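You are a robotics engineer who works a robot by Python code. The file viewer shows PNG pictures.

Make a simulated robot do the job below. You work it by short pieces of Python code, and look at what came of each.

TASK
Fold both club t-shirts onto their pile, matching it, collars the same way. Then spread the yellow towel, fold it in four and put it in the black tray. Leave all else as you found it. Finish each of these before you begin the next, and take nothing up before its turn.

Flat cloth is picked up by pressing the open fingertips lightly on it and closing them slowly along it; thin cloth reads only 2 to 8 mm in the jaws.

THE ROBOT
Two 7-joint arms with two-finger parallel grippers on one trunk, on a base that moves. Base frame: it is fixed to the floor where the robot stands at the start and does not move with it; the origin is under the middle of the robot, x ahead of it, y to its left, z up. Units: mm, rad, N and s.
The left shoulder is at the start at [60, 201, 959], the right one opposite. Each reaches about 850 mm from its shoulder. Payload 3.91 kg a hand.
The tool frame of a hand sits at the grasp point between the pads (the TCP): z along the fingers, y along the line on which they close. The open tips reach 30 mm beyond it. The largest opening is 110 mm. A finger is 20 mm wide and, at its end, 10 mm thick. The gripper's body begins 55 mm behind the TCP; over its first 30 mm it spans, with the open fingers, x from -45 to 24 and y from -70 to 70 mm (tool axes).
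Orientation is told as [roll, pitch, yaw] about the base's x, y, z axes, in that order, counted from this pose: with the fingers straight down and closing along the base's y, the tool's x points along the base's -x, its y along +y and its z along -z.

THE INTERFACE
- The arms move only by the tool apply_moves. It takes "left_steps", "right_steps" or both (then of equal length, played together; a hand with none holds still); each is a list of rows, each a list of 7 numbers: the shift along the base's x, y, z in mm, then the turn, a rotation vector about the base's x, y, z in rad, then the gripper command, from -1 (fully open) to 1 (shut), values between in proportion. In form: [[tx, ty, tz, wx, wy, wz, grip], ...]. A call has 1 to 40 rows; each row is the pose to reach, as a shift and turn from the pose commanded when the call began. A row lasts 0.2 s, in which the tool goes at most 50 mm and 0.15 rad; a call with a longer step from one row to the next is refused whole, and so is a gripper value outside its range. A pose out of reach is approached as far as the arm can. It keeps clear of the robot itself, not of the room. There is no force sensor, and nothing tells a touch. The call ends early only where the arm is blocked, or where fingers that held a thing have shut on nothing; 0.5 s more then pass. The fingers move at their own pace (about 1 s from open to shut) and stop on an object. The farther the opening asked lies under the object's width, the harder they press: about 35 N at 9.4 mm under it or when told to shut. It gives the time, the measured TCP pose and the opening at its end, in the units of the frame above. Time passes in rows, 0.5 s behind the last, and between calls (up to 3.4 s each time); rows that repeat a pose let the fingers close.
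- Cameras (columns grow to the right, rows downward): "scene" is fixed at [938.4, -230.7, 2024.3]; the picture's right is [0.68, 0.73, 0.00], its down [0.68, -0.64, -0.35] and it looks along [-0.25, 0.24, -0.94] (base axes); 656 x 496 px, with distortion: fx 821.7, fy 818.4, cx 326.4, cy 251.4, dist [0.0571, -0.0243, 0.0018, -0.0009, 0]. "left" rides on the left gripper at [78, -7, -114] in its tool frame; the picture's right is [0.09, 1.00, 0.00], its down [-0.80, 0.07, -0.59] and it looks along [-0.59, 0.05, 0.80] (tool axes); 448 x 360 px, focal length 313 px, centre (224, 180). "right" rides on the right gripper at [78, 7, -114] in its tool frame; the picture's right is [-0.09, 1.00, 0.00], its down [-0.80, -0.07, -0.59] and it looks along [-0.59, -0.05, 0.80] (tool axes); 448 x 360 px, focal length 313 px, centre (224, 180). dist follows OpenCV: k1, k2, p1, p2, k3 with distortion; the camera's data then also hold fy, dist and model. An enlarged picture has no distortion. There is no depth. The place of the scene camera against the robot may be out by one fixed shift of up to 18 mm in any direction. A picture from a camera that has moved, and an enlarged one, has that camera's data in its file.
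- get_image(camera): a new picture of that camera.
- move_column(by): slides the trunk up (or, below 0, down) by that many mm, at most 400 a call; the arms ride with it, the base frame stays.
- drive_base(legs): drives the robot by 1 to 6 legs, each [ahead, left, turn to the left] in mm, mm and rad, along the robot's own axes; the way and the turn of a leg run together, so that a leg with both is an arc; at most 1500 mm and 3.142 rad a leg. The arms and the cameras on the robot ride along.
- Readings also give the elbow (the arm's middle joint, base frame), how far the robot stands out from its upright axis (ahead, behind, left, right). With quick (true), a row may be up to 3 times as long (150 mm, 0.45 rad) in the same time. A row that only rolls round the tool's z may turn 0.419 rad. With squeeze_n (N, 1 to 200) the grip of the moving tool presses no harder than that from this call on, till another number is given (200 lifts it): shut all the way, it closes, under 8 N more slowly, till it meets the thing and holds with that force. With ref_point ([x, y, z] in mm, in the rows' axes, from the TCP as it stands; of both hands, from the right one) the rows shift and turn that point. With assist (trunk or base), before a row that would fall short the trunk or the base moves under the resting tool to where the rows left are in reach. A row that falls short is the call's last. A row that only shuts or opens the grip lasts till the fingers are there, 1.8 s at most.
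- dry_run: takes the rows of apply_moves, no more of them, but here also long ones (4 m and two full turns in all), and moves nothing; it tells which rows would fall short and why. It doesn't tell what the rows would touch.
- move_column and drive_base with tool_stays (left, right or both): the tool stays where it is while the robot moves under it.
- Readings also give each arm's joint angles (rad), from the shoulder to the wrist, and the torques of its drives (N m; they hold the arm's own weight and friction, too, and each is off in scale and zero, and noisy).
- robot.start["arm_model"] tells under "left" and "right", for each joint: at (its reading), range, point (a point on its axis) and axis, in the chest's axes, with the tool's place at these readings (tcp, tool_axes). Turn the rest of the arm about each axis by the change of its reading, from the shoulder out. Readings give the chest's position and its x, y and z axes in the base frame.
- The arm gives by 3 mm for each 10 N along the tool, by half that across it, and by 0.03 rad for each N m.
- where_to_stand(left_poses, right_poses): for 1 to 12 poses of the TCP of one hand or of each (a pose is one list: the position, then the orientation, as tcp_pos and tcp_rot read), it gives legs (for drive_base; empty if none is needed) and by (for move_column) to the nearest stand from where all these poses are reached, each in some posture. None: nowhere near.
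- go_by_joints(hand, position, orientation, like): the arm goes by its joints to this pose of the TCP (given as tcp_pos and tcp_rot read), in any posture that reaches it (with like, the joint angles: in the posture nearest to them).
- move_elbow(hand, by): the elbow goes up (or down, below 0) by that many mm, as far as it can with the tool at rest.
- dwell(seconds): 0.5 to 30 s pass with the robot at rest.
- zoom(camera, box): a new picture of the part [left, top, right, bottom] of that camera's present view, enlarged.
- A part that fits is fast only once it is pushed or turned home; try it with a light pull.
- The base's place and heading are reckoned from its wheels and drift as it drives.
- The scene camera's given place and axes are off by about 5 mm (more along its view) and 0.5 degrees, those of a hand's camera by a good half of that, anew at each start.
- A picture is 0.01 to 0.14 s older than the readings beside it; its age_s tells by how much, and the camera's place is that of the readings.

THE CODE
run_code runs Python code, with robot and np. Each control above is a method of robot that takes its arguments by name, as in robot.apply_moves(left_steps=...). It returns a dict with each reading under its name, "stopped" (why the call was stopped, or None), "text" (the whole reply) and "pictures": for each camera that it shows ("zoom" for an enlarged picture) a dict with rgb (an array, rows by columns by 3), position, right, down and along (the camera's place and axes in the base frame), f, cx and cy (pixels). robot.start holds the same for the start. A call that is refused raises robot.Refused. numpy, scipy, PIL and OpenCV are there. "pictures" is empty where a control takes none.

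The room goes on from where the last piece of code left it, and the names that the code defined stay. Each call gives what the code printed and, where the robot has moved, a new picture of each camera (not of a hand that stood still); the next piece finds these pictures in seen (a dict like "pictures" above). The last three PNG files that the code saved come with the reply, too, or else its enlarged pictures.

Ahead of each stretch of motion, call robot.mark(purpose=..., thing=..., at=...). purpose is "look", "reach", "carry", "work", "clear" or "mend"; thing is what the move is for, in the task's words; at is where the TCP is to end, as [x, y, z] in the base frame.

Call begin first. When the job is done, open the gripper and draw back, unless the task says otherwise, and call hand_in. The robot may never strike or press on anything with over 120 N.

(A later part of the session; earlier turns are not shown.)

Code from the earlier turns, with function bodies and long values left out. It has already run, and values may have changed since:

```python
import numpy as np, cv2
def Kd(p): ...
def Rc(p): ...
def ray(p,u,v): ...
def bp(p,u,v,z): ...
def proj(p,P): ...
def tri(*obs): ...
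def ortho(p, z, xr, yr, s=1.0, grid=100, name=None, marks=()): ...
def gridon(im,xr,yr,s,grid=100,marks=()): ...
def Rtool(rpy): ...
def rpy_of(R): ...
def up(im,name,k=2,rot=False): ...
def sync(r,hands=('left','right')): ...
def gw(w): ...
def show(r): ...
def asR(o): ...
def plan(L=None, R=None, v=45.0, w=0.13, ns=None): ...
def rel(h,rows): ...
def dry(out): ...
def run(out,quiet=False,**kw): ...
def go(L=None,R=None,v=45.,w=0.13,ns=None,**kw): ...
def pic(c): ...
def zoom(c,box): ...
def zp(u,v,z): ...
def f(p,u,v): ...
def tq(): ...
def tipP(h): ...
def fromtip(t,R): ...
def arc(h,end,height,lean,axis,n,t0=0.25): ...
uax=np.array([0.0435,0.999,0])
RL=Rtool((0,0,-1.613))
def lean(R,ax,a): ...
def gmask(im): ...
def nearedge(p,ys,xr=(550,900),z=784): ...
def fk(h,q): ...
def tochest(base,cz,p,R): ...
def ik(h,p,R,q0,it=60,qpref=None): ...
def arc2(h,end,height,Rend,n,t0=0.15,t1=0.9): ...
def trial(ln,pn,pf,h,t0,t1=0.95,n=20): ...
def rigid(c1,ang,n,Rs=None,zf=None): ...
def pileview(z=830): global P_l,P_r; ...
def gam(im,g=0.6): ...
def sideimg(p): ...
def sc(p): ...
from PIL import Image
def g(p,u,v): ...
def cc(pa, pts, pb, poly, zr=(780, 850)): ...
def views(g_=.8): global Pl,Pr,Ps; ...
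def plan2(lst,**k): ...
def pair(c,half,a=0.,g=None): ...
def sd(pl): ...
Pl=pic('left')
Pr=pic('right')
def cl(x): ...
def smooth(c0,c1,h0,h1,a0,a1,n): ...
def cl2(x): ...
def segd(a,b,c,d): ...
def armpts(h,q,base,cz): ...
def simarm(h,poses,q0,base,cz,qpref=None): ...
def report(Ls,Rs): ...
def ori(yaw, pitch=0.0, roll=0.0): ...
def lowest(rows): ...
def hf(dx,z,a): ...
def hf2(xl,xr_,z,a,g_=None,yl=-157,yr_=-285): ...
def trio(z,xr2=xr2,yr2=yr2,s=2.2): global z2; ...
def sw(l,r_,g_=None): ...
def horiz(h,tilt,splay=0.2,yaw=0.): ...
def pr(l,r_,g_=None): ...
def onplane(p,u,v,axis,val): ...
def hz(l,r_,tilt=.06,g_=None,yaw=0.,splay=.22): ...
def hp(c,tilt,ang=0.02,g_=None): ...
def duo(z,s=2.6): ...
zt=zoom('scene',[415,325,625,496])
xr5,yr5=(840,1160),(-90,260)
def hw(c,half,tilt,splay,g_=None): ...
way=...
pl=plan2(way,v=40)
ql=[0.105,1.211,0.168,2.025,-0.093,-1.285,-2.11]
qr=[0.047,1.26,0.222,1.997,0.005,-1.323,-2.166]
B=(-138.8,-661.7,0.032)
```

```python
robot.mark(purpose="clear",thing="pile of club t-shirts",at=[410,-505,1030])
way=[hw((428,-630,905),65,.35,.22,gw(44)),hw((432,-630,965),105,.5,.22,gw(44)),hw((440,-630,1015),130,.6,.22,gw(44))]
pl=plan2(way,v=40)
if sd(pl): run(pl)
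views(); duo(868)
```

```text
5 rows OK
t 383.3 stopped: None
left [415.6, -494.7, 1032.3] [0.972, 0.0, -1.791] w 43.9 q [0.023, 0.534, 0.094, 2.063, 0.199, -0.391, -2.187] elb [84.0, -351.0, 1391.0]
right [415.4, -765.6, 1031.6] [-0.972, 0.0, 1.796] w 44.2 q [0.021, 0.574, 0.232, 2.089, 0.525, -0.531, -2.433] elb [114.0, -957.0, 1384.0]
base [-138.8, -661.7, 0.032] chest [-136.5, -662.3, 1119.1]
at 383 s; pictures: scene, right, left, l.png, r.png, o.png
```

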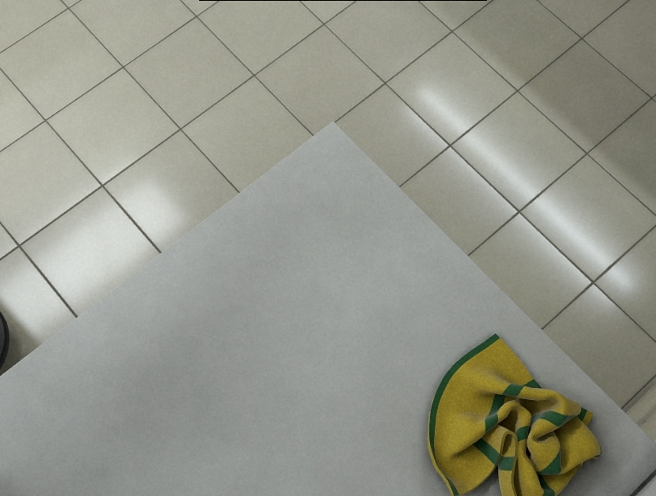

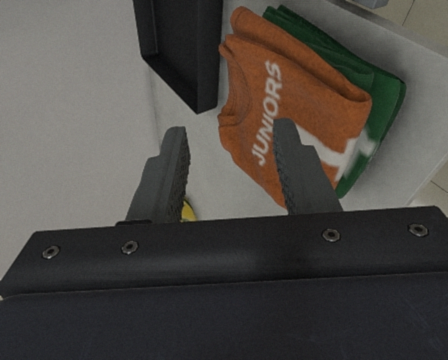

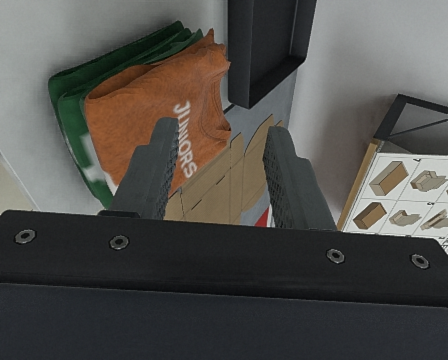

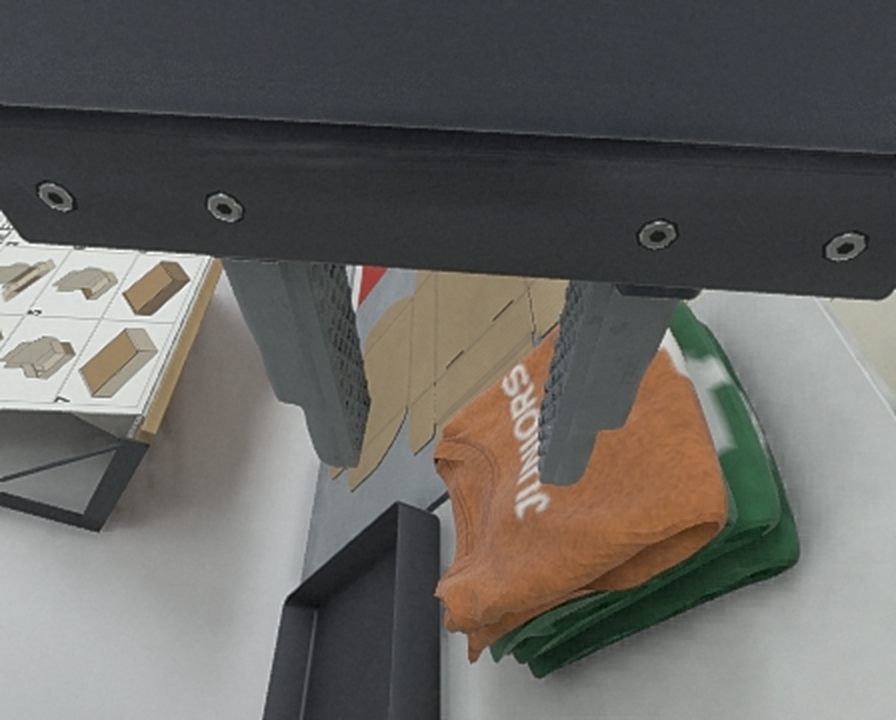

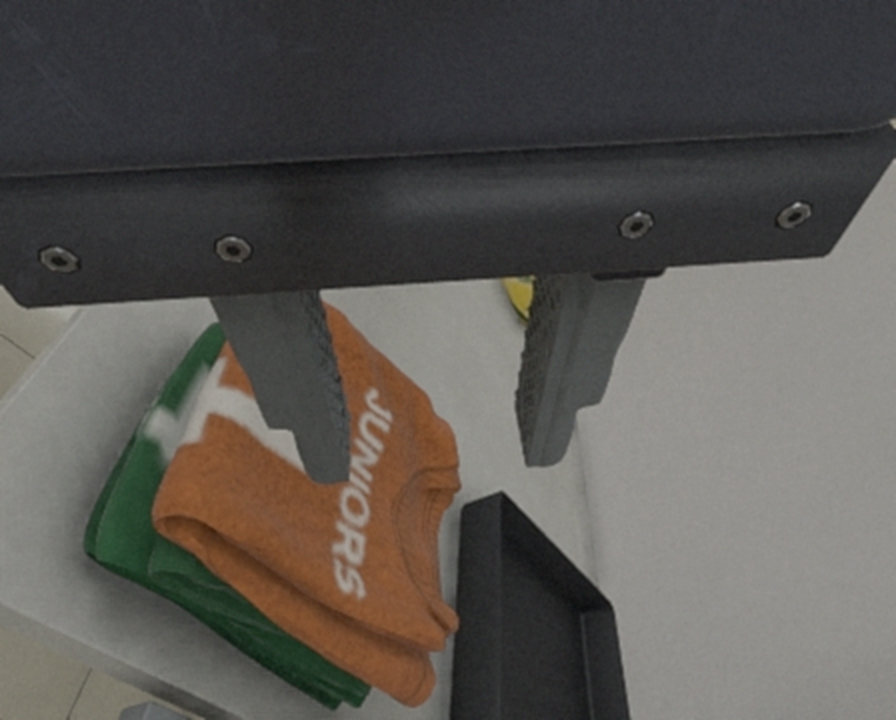

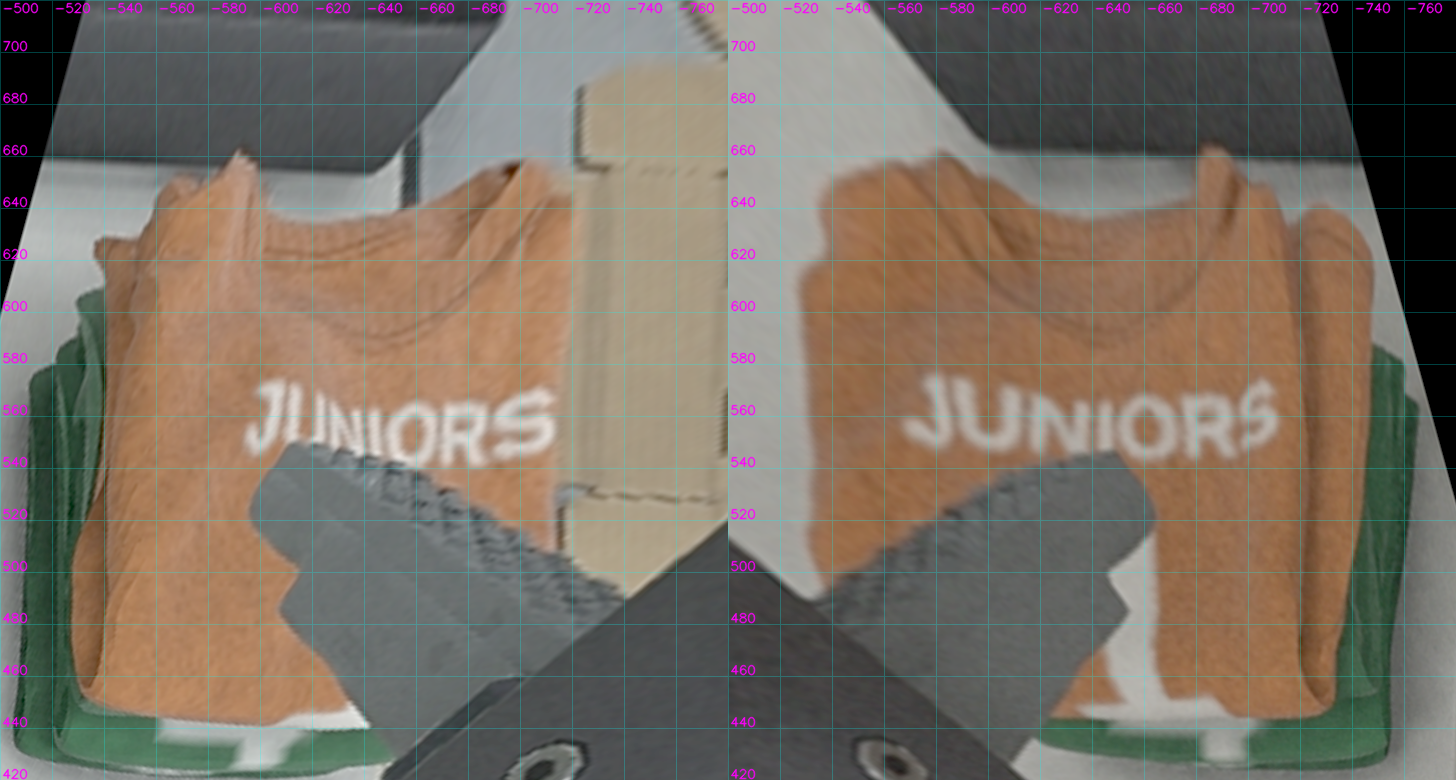

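```python
for p,u,v in [(Pl,398,503),(Pl,283,602),(Pr,502,492),(Pr,612,607)]:
    print(bp(p,*f(p,u,v),825) if not isinstance(f(p,u,v),np.ndarray) or len(f(p,u,v))==2 else f(p,u,v))
print(f(Pl,398,503))
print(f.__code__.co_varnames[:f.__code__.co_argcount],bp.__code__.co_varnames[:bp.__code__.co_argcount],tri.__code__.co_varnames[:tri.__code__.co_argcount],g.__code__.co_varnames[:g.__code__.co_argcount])
```

```text
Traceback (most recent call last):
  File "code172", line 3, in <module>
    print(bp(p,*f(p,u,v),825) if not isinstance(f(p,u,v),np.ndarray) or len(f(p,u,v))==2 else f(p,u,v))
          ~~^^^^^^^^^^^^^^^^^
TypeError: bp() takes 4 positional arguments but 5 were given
at 383 s; pictures: none, as the robot has not moved
```

```python
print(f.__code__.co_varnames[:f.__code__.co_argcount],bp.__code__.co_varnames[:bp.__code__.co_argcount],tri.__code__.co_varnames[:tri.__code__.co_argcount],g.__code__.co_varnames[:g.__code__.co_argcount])
for p,u,v in [(Pl,398,503),(Pl,283,602),(Pr,502,492),(Pr,612,607)]:
    print(bp(*f(p,u,v),825).round())
B=(-138.8,-661.7,0.032)
Rl=ori(0.07,.45);Rr=ori(0.6,.45)
pL=fromtip((350,-400,1010),Rl);pR=fromtip((440,-680,1010),Rr)
for ql0,qr0 in [([0.1,.8,0.4,1.8,-0.6,.8,0.6],[0.1,.8,0.4,1.8,-0.6,.8,0.6])]:
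    sl=simarm('left',[(pL,Rl)],ql0,B,1119);sr=simarm('right',[(pR,Rr)],qr0,B,1119);report(sl,sr)
print(robot.start['left'] if 'left' in robot.start else robot.start.keys())
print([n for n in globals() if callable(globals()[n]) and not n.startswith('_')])
```

```text
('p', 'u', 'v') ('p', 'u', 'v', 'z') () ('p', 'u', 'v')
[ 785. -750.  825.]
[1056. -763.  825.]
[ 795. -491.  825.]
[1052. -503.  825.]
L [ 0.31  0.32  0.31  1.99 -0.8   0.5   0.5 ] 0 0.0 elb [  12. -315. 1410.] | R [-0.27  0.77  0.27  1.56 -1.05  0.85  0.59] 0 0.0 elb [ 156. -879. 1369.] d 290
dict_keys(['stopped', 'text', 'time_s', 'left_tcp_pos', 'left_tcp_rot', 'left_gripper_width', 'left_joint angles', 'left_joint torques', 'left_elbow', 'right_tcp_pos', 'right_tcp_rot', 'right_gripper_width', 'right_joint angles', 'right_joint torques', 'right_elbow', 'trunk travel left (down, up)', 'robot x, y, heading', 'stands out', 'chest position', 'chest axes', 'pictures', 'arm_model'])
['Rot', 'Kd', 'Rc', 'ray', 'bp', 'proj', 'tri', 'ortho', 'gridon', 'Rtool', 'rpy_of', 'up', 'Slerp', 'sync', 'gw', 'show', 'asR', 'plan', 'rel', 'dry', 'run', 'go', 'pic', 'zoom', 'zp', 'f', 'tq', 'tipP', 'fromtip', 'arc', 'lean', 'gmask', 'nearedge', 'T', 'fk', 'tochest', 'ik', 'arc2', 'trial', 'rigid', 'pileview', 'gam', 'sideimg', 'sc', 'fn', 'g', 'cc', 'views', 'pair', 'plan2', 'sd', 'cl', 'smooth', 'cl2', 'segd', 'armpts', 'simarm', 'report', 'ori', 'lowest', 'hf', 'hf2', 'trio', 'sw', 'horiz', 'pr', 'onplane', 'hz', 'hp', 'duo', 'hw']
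at 383 s; pictures: none, as the robot has not moved
```

```python
robot.mark(purpose="reach",thing="yellow towel",at=[800,150,960])
Rl=ori(0.07,.4);Rr=ori(0.45,.4)
pL=fromtip((380,-400,1000),Rl);pR=fromtip((450,-680,1020),Rr)
sl=simarm('left',[(pL,Rl)],[0.1,.8,0.4,1.8,-0.6,.8,0.6],B,1119);sr=simarm('right',[(pR,Rr)],[0.1,.8,0.4,1.8,-0.6,.8,0.6],B,1119);report(sl,sr)
r=robot.go_by_joints(hand='left',position=pL.tolist(),orientation=list(rpy_of(Rl)),like=sl[0][0].tolist());sync(r);show(r)
r=robot.go_by_joints(hand='right',position=pR.tolist(),orientation=list(rpy_of(Rr)),like=sr[0][0].tolist());sync(r);show(r)
views()
xr6,yr6=(400,1120),(-800,-440)
Image.fromarray(np.hstack([gridon(gam(ortho(p,z,xr6,yr6,1.5),.7),xr6,yr6,1.5,40) for p,z in ((Pl,825),(Pr,825),(Pr,872))])).save('o.png')
```

```text
L [ 0.3   0.43  0.32  1.86 -0.78  0.59  0.46] 0 0.0 elb [  46. -310. 1394.] | R [-0.25  0.79  0.29  1.47 -0.95  0.92  0.63] 0 0.0 elb [ 162. -879. 1364.] d 289
t 386.9 stopped: None
left [368.3, -398.4, 1027.6] [-0.03, -0.398, 0.009] w 43.9 q [0.272, 0.419, 0.284, 1.857, -0.75, 0.579, 0.44] elb [43.0, -315.0, 1396.0]
right [415.0, -765.5, 1031.8] [-0.972, 0.0, 1.796] w 44.2 q [0.019, 0.572, 0.23, 2.091, 0.527, -0.531, -2.433] elb [114.0, -957.0, 1384.0]
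base [-138.8, -661.7, 0.032] chest [-136.6, -662.1, 1118.7]
t 390.8 stopped: None
left [368.6, -398.4, 1027.5] [-0.03, -0.398, 0.007] w 43.9 q [0.272, 0.419, 0.283, 1.855, -0.75, 0.579, 0.44] elb [43.0, -315.0, 1396.0]
right [438.1, -679.2, 1047.4] [-0.185, -0.356, 0.412] w 44.2 q [-0.251, 0.785, 0.295, 1.468, -0.958, 0.93, 0.632] elb [160.0, -881.0, 1364.0]
base [-138.8, -661.7, 0.032] chest [-136.3, -661.8, 1118.6]
at 391 s; pictures: scene, right, left, l.png, r.png, o.png
```

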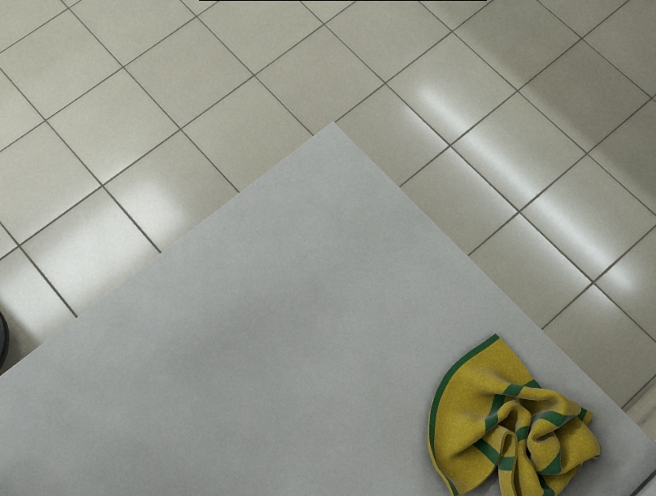

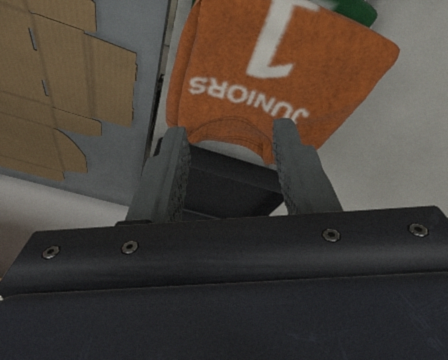

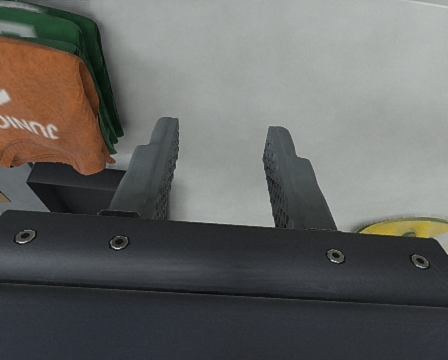

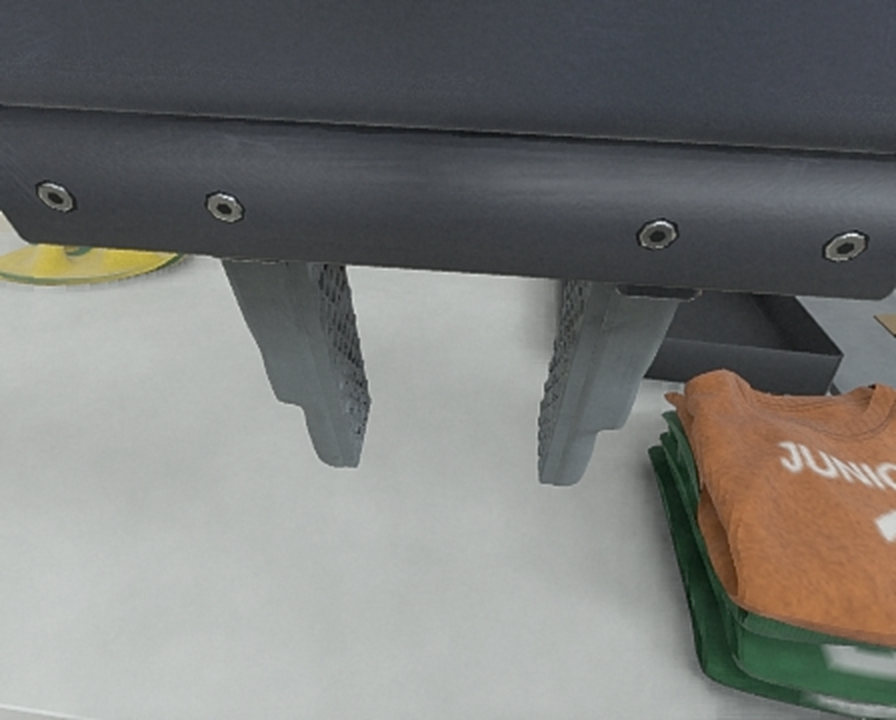

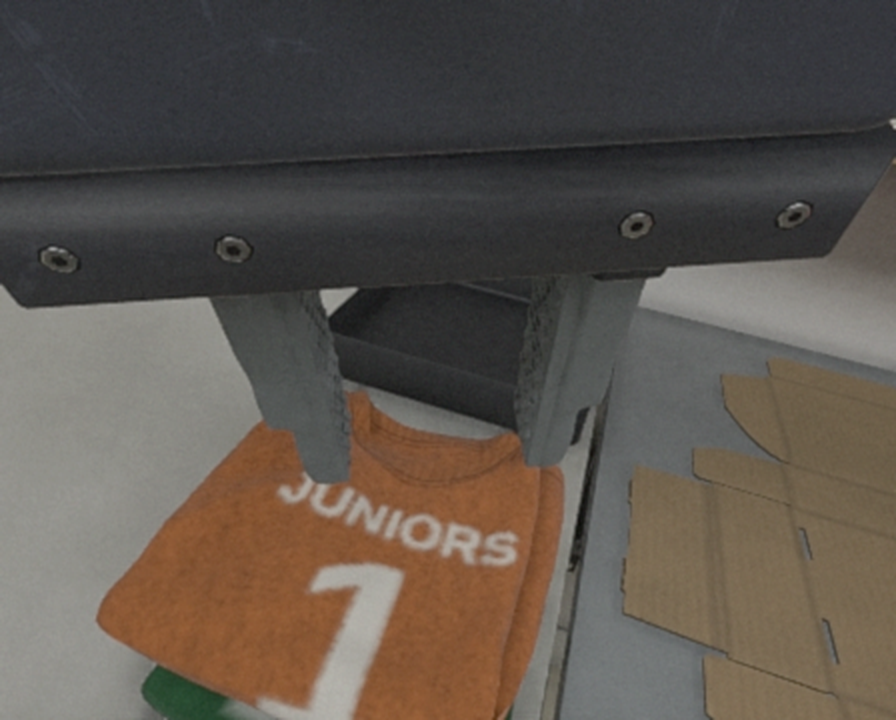

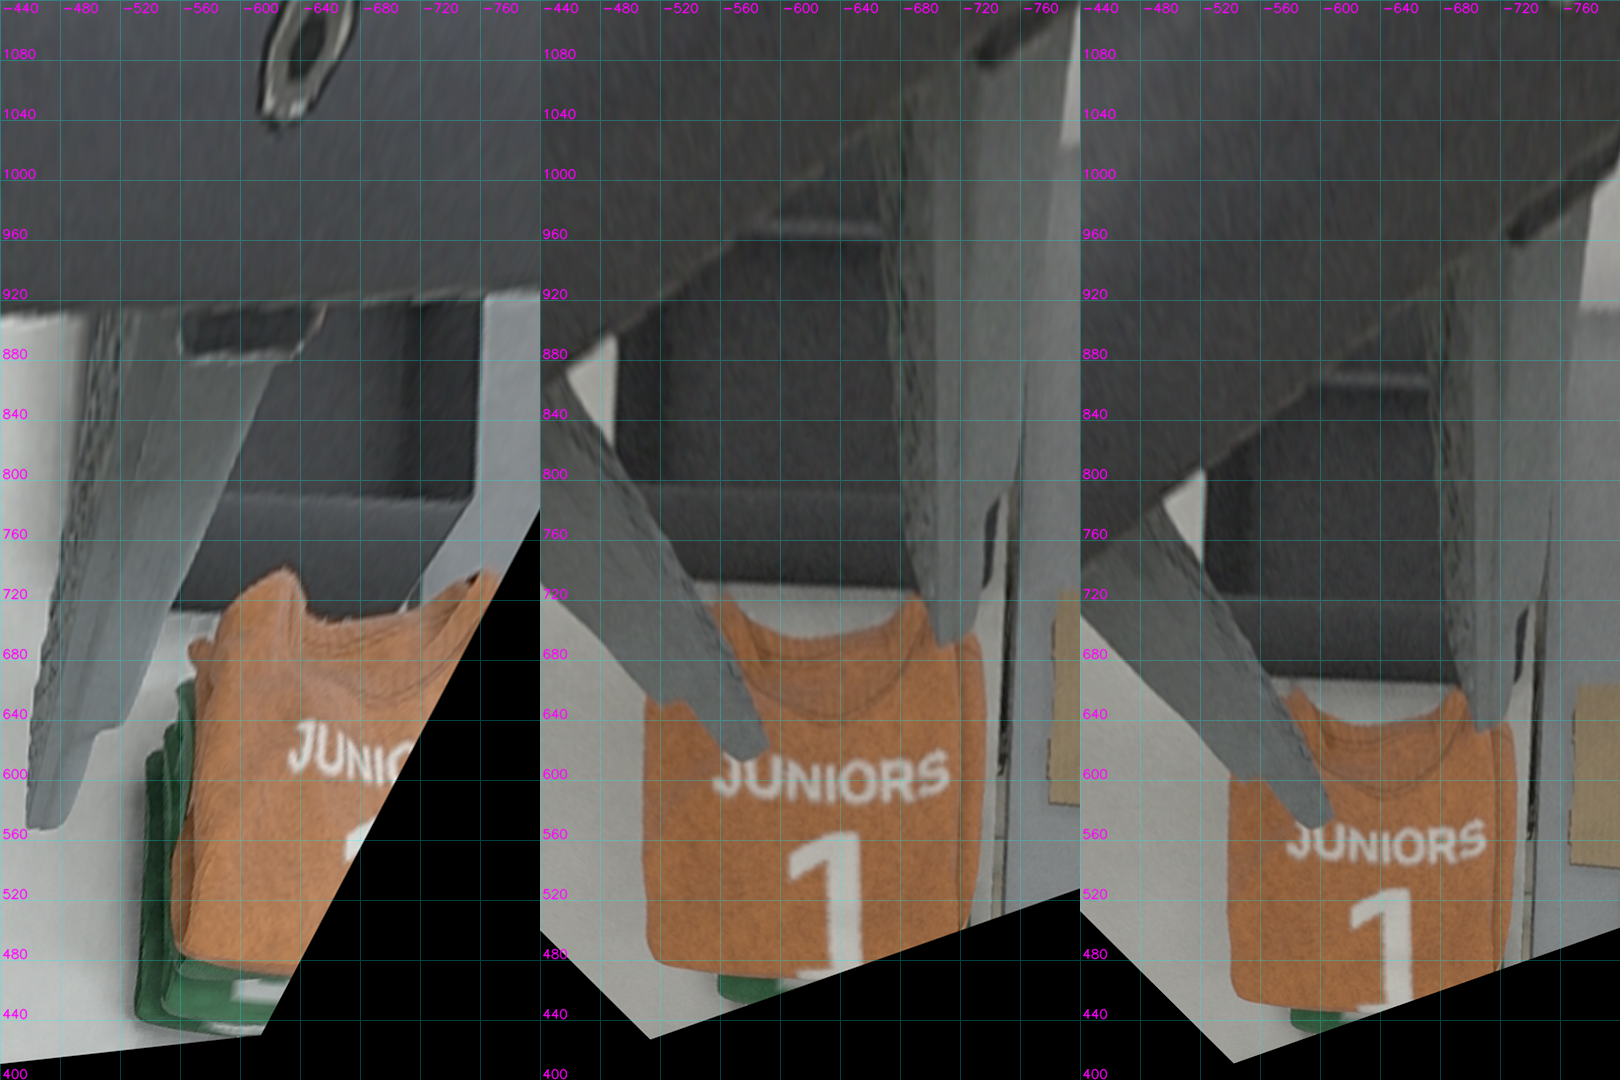

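```python
r=robot.drive_base(legs=[[290,535,-0.032],[185,0,0]]);sync(r);show(r)
views()
xr5,yr5=(830,1150),(-110,240)
Image.fromarray(np.hstack([gridon(gam(ortho(p,786,xr5,yr5,2.4),.75),xr5,yr5,2.4,20) for p in (Pl,Pr)])).save('o.png')
```

```text
t 395.7 stopped: None
left [841.3, 112.4, 1027.3] [-0.03, -0.396, -0.028] w 43.9 q [0.271, 0.419, 0.283, 1.857, -0.75, 0.579, 0.44] elb [519.0, 208.0, 1396.0]
right [900.9, -169.7, 1046.7] [-0.185, -0.356, 0.38] w 44.2 q [-0.253, 0.787, 0.295, 1.47, -0.958, 0.929, 0.632] elb [615.0, -362.0, 1364.0]
base [323.9, -136.4, -0.003] chest [327.6, -132.7, 1118.6]
at 396 s; pictures: scene, right, left, l.png, r.png, o.png
```

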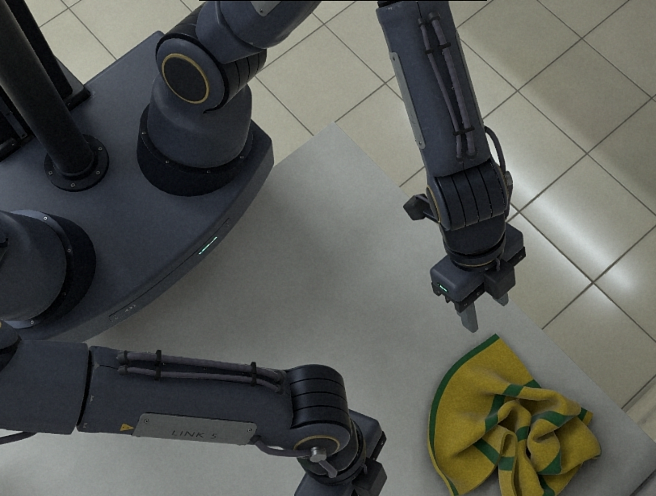

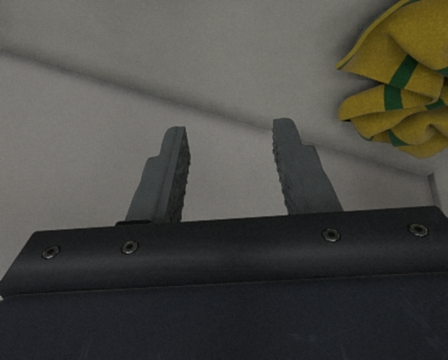

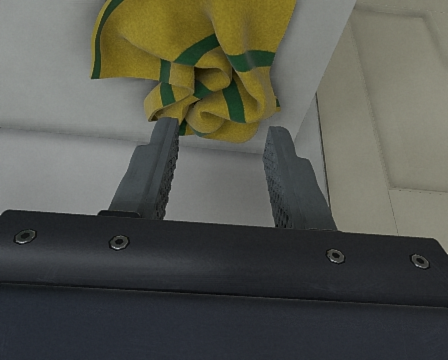

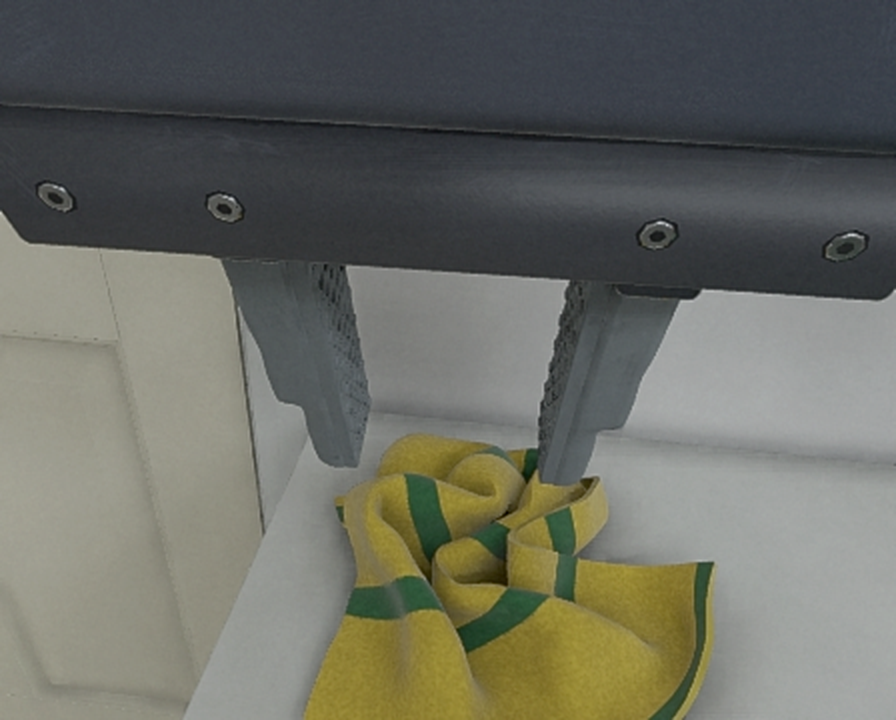

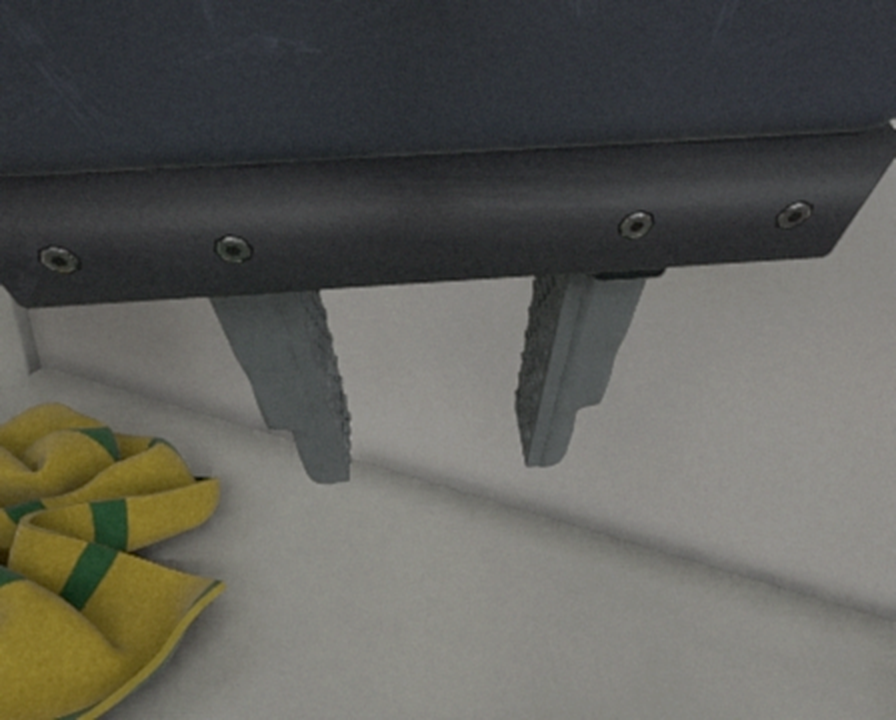

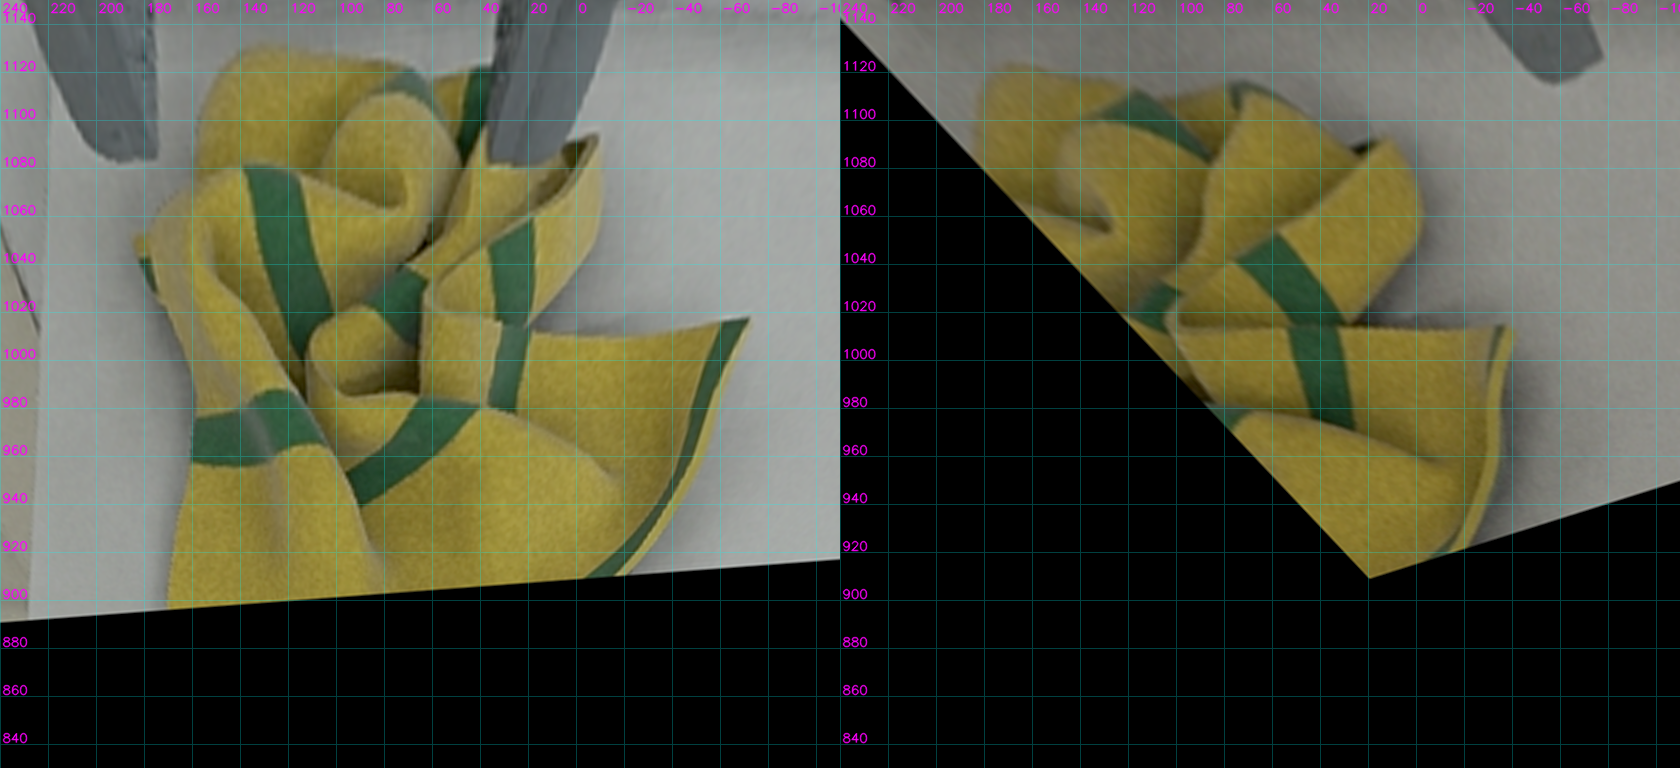

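```python
print(tri(f(Pl,714,563),f(Pr,224,583)))
# stripe/edge crossings
print(tri(f(Pl,575,557),f(Pr,117,548)), tri(f(Pl,560,554),f(Pr,93,542)))
zl=zoom('left',[70,0,170,100]);zr=zoom('right',[325,0,425,100])
a=gam(zl['rgb'],.7)[::-1,::-1];b=gam(zr['rgb'],.6)[::-1,::-1]
print(a.shape,b.shape)
Image.fromarray(np.hstack([a,b])).resize((2*(a.shape[1]+b.shape[1]),2*a.shape[0]),Image.BICUBIC).save('z.png')
```

```text
(array([990.08729826, -53.08129741, 818.46586593]), [2.0893328053566824, 2.0893328053565736])
(array([1002.70276312,   25.07855387,  801.37698653]), [2.378704083204274, 2.3787040832040858]) (array([997.70178137,  36.02251026, 808.06093016]), [2.0969142830379286, 2.0969142830377656])
(360, 448, 3) (360, 448, 3)
at 396 s; pictures: z.png
```

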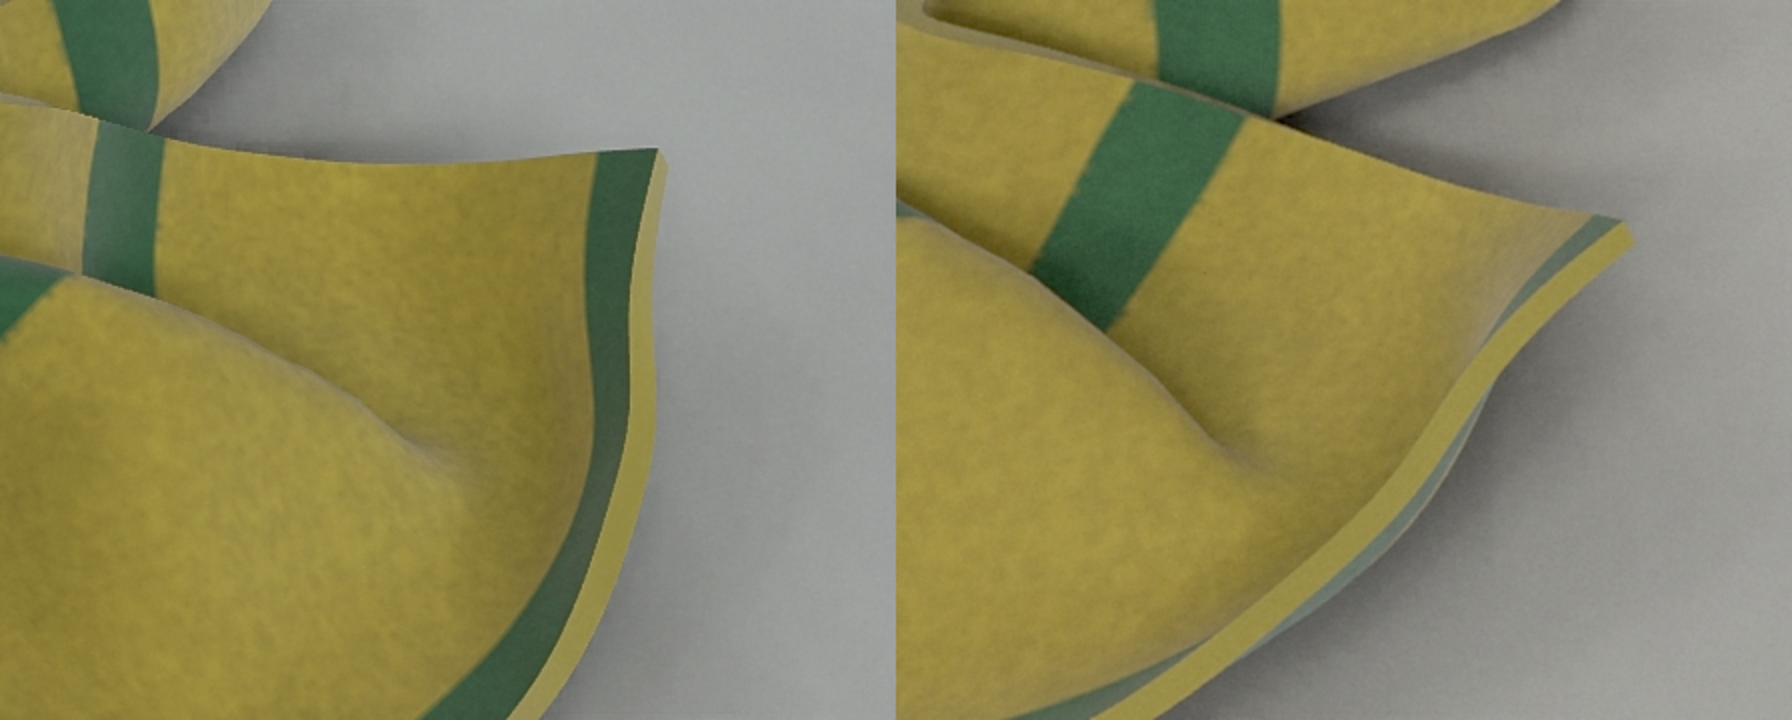

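```python
RA=lean(lean(RL,(0,0,1),-0.05),uax,-0.04); RB=ori(-0.10,.2,.45)
tA=np.array([892,148,781.]);tB=np.array([970,-35,796.])
robot.mark(purpose="reach",thing="yellow towel, two corners of one end",at=fromtip(tA,RA).round().tolist())
pl=plan(L=[(fromtip(tA+[0,0,65],RA),RA,gw(58))],R=[(fromtip(tB-65*RB[:,2],RB),RB,gw(32))],v=35,w=.14)
full=plan(L=[(fromtip(tA+[0,0,65],RA),RA,gw(58)),(fromtip(tA,RA),RA,gw(58))],R=[(fromtip(tB-65*RB[:,2],RB),RB,gw(32)),(fromtip(tB,RB),RB,gw(32))],v=35,w=.14)
if sd(full): run(pl)
views()
xa,ya=(830,970),(80,220)
Image.fromarray(np.hstack([gridon(gam(ortho(Pl,784,xa,ya,5),.75),xa,ya,5,10),gridon(gam(ortho(Pr,812,(900,1040),(-110,30),5),.65),(900,1040),(-110,30),5,10)])).save('o.png')
```

```text
14 rows OK
t 399.1 stopped: None
left [890.9, 148.2, 876.3] [0.038, -0.002, -1.662] w 59.0 q [0.485, 0.991, 0.515, 1.377, -0.97, 0.976, -1.243] elb [637.0, 254.0, 1248.0]
right [948.1, -74.0, 879.9] [0.473, -0.138, -0.25] w 33.0 q [-0.07, 1.274, 0.405, 1.148, -0.642, 0.579, 0.829] elb [706.0, -349.0, 1219.0]
base [323.9, -136.4, -0.003] chest [328.0, -132.5, 1118.9]
at 399 s; pictures: scene, right, left, l.png, r.png, o.png
```

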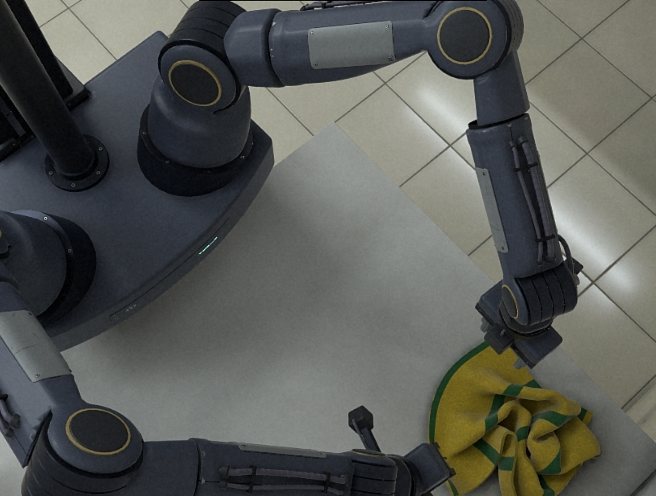

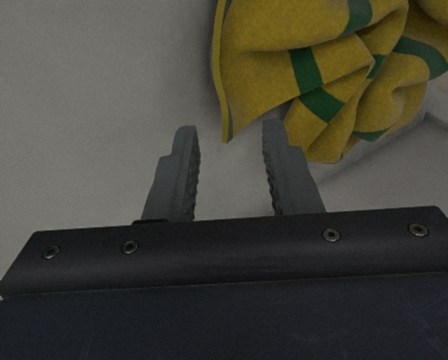

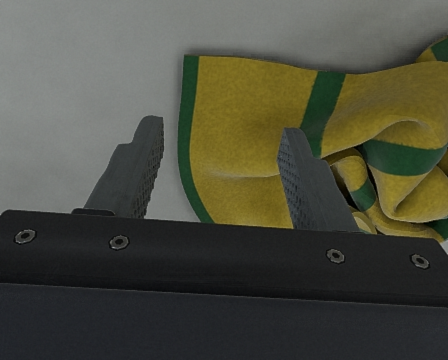

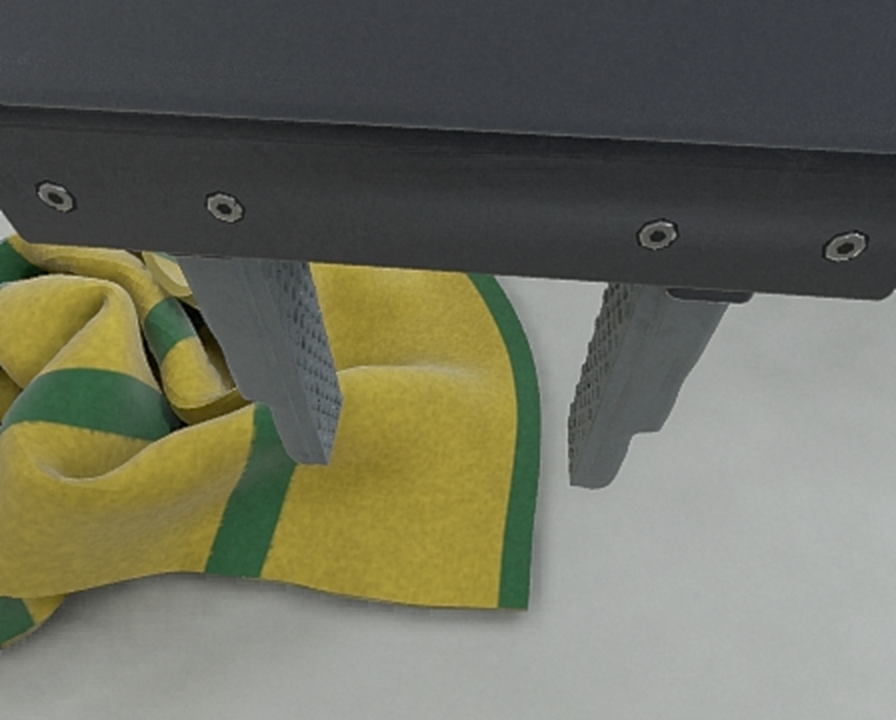

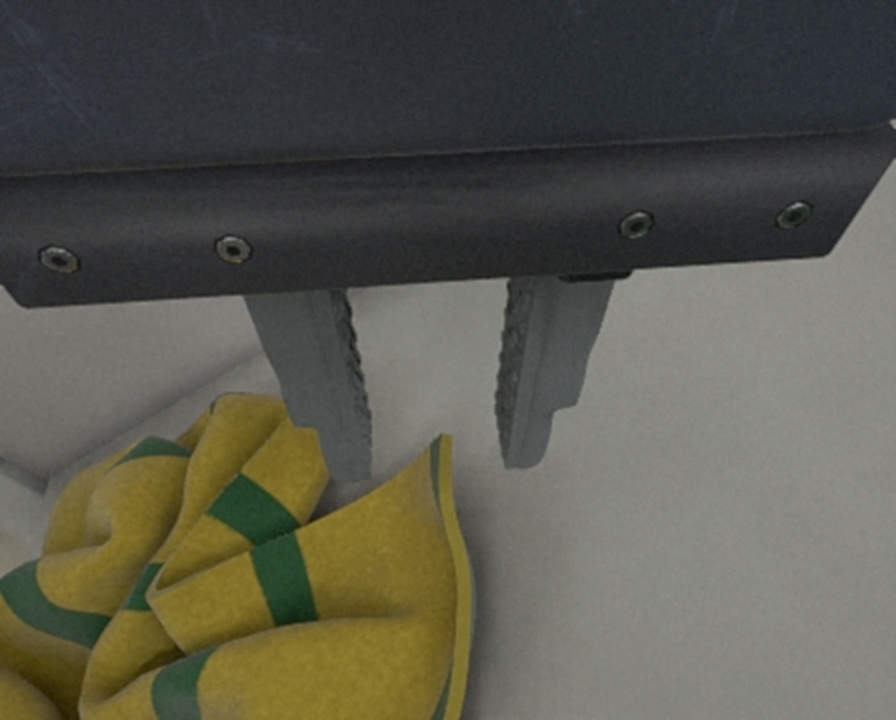

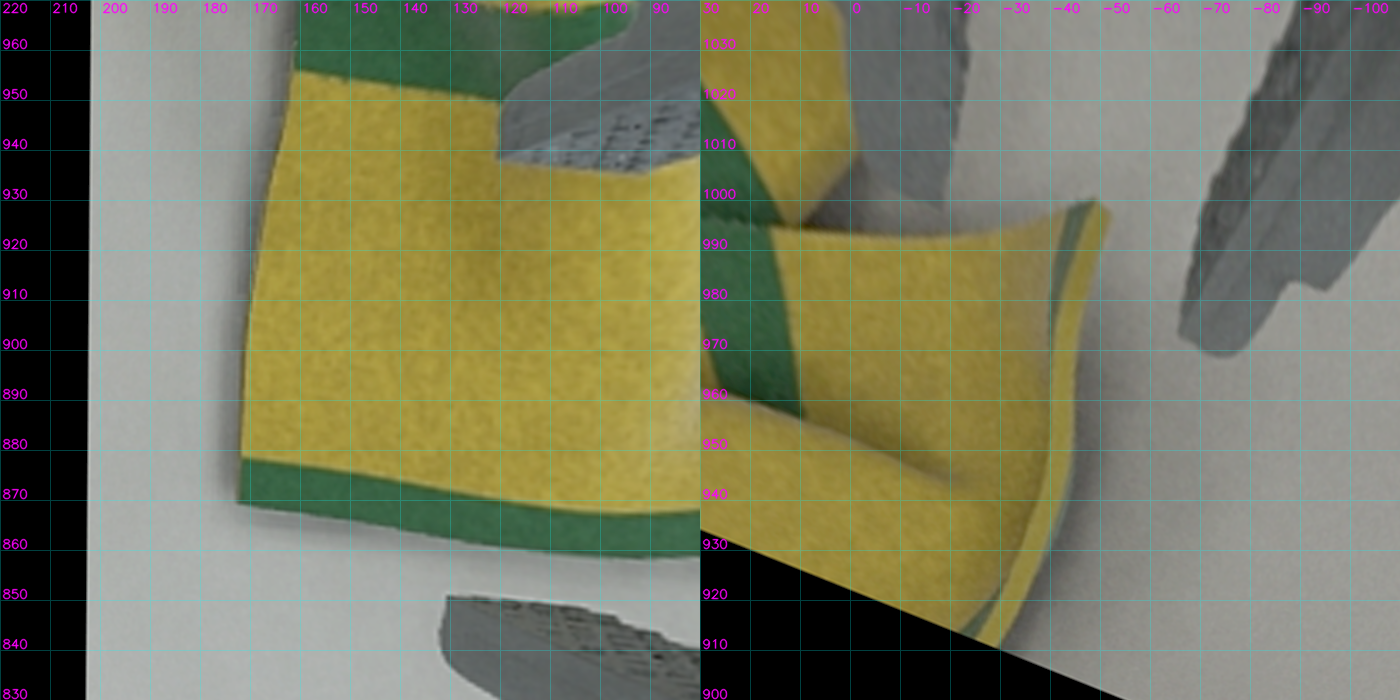

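```python
RA=lean(lean(RL,(0,0,1),-0.11),uax,-0.035)
tA=np.array([887.5,148,781.]);tB=np.array([970,-30,796.])
dA=np.array([np.cos(-.15),np.sin(-.15),0])
L=[(fromtip(tA+[0,0,15],RA),RA,gw(58)),(fromtip(tA+[0,0,4],RA),RA,gw(58)),(fromtip(tA,RA),RA,gw(58))]
R=[(fromtip(tB-18*RB[:,2],RB),RB,gw(32)),(fromtip(tB-5*RB[:,2],RB),RB,gw(32)),(fromtip(tB,RB),RB,gw(32))]
n=7
for j in range(1,n+1):
    L.append((fromtip(tA+dA*1.6*j,RA),RA,gw(58*(1-j/n))))
    R.append((fromtip(tB+np.array([0,1.1,-.55])*j,RB),RB,gw(32*(1-j/n))))
pl=plan(L=L,R=R,v=28)
if sd(pl): run(pl)
views()
```

```text
11 rows OK
t 401.7 stopped: None
left [896.3, 146.6, 812.9] [0.035, 0.005, -1.724] w 8.1 q [0.48, 1.133, 0.461, 1.306, -1.031, 0.897, -1.288] elb [658.0, 249.0, 1205.0]
right [962.6, -34.9, 819.4] [0.475, -0.138, -0.248] w 3.4 q [-0.115, 1.494, 0.422, 0.918, -0.679, 0.586, 0.812] elb [719.0, -309.0, 1157.0]
base [323.9, -136.4, -0.003] chest [327.5, -132.6, 1118.9]
at 402 s; pictures: scene, right, left, l.png, r.png
```

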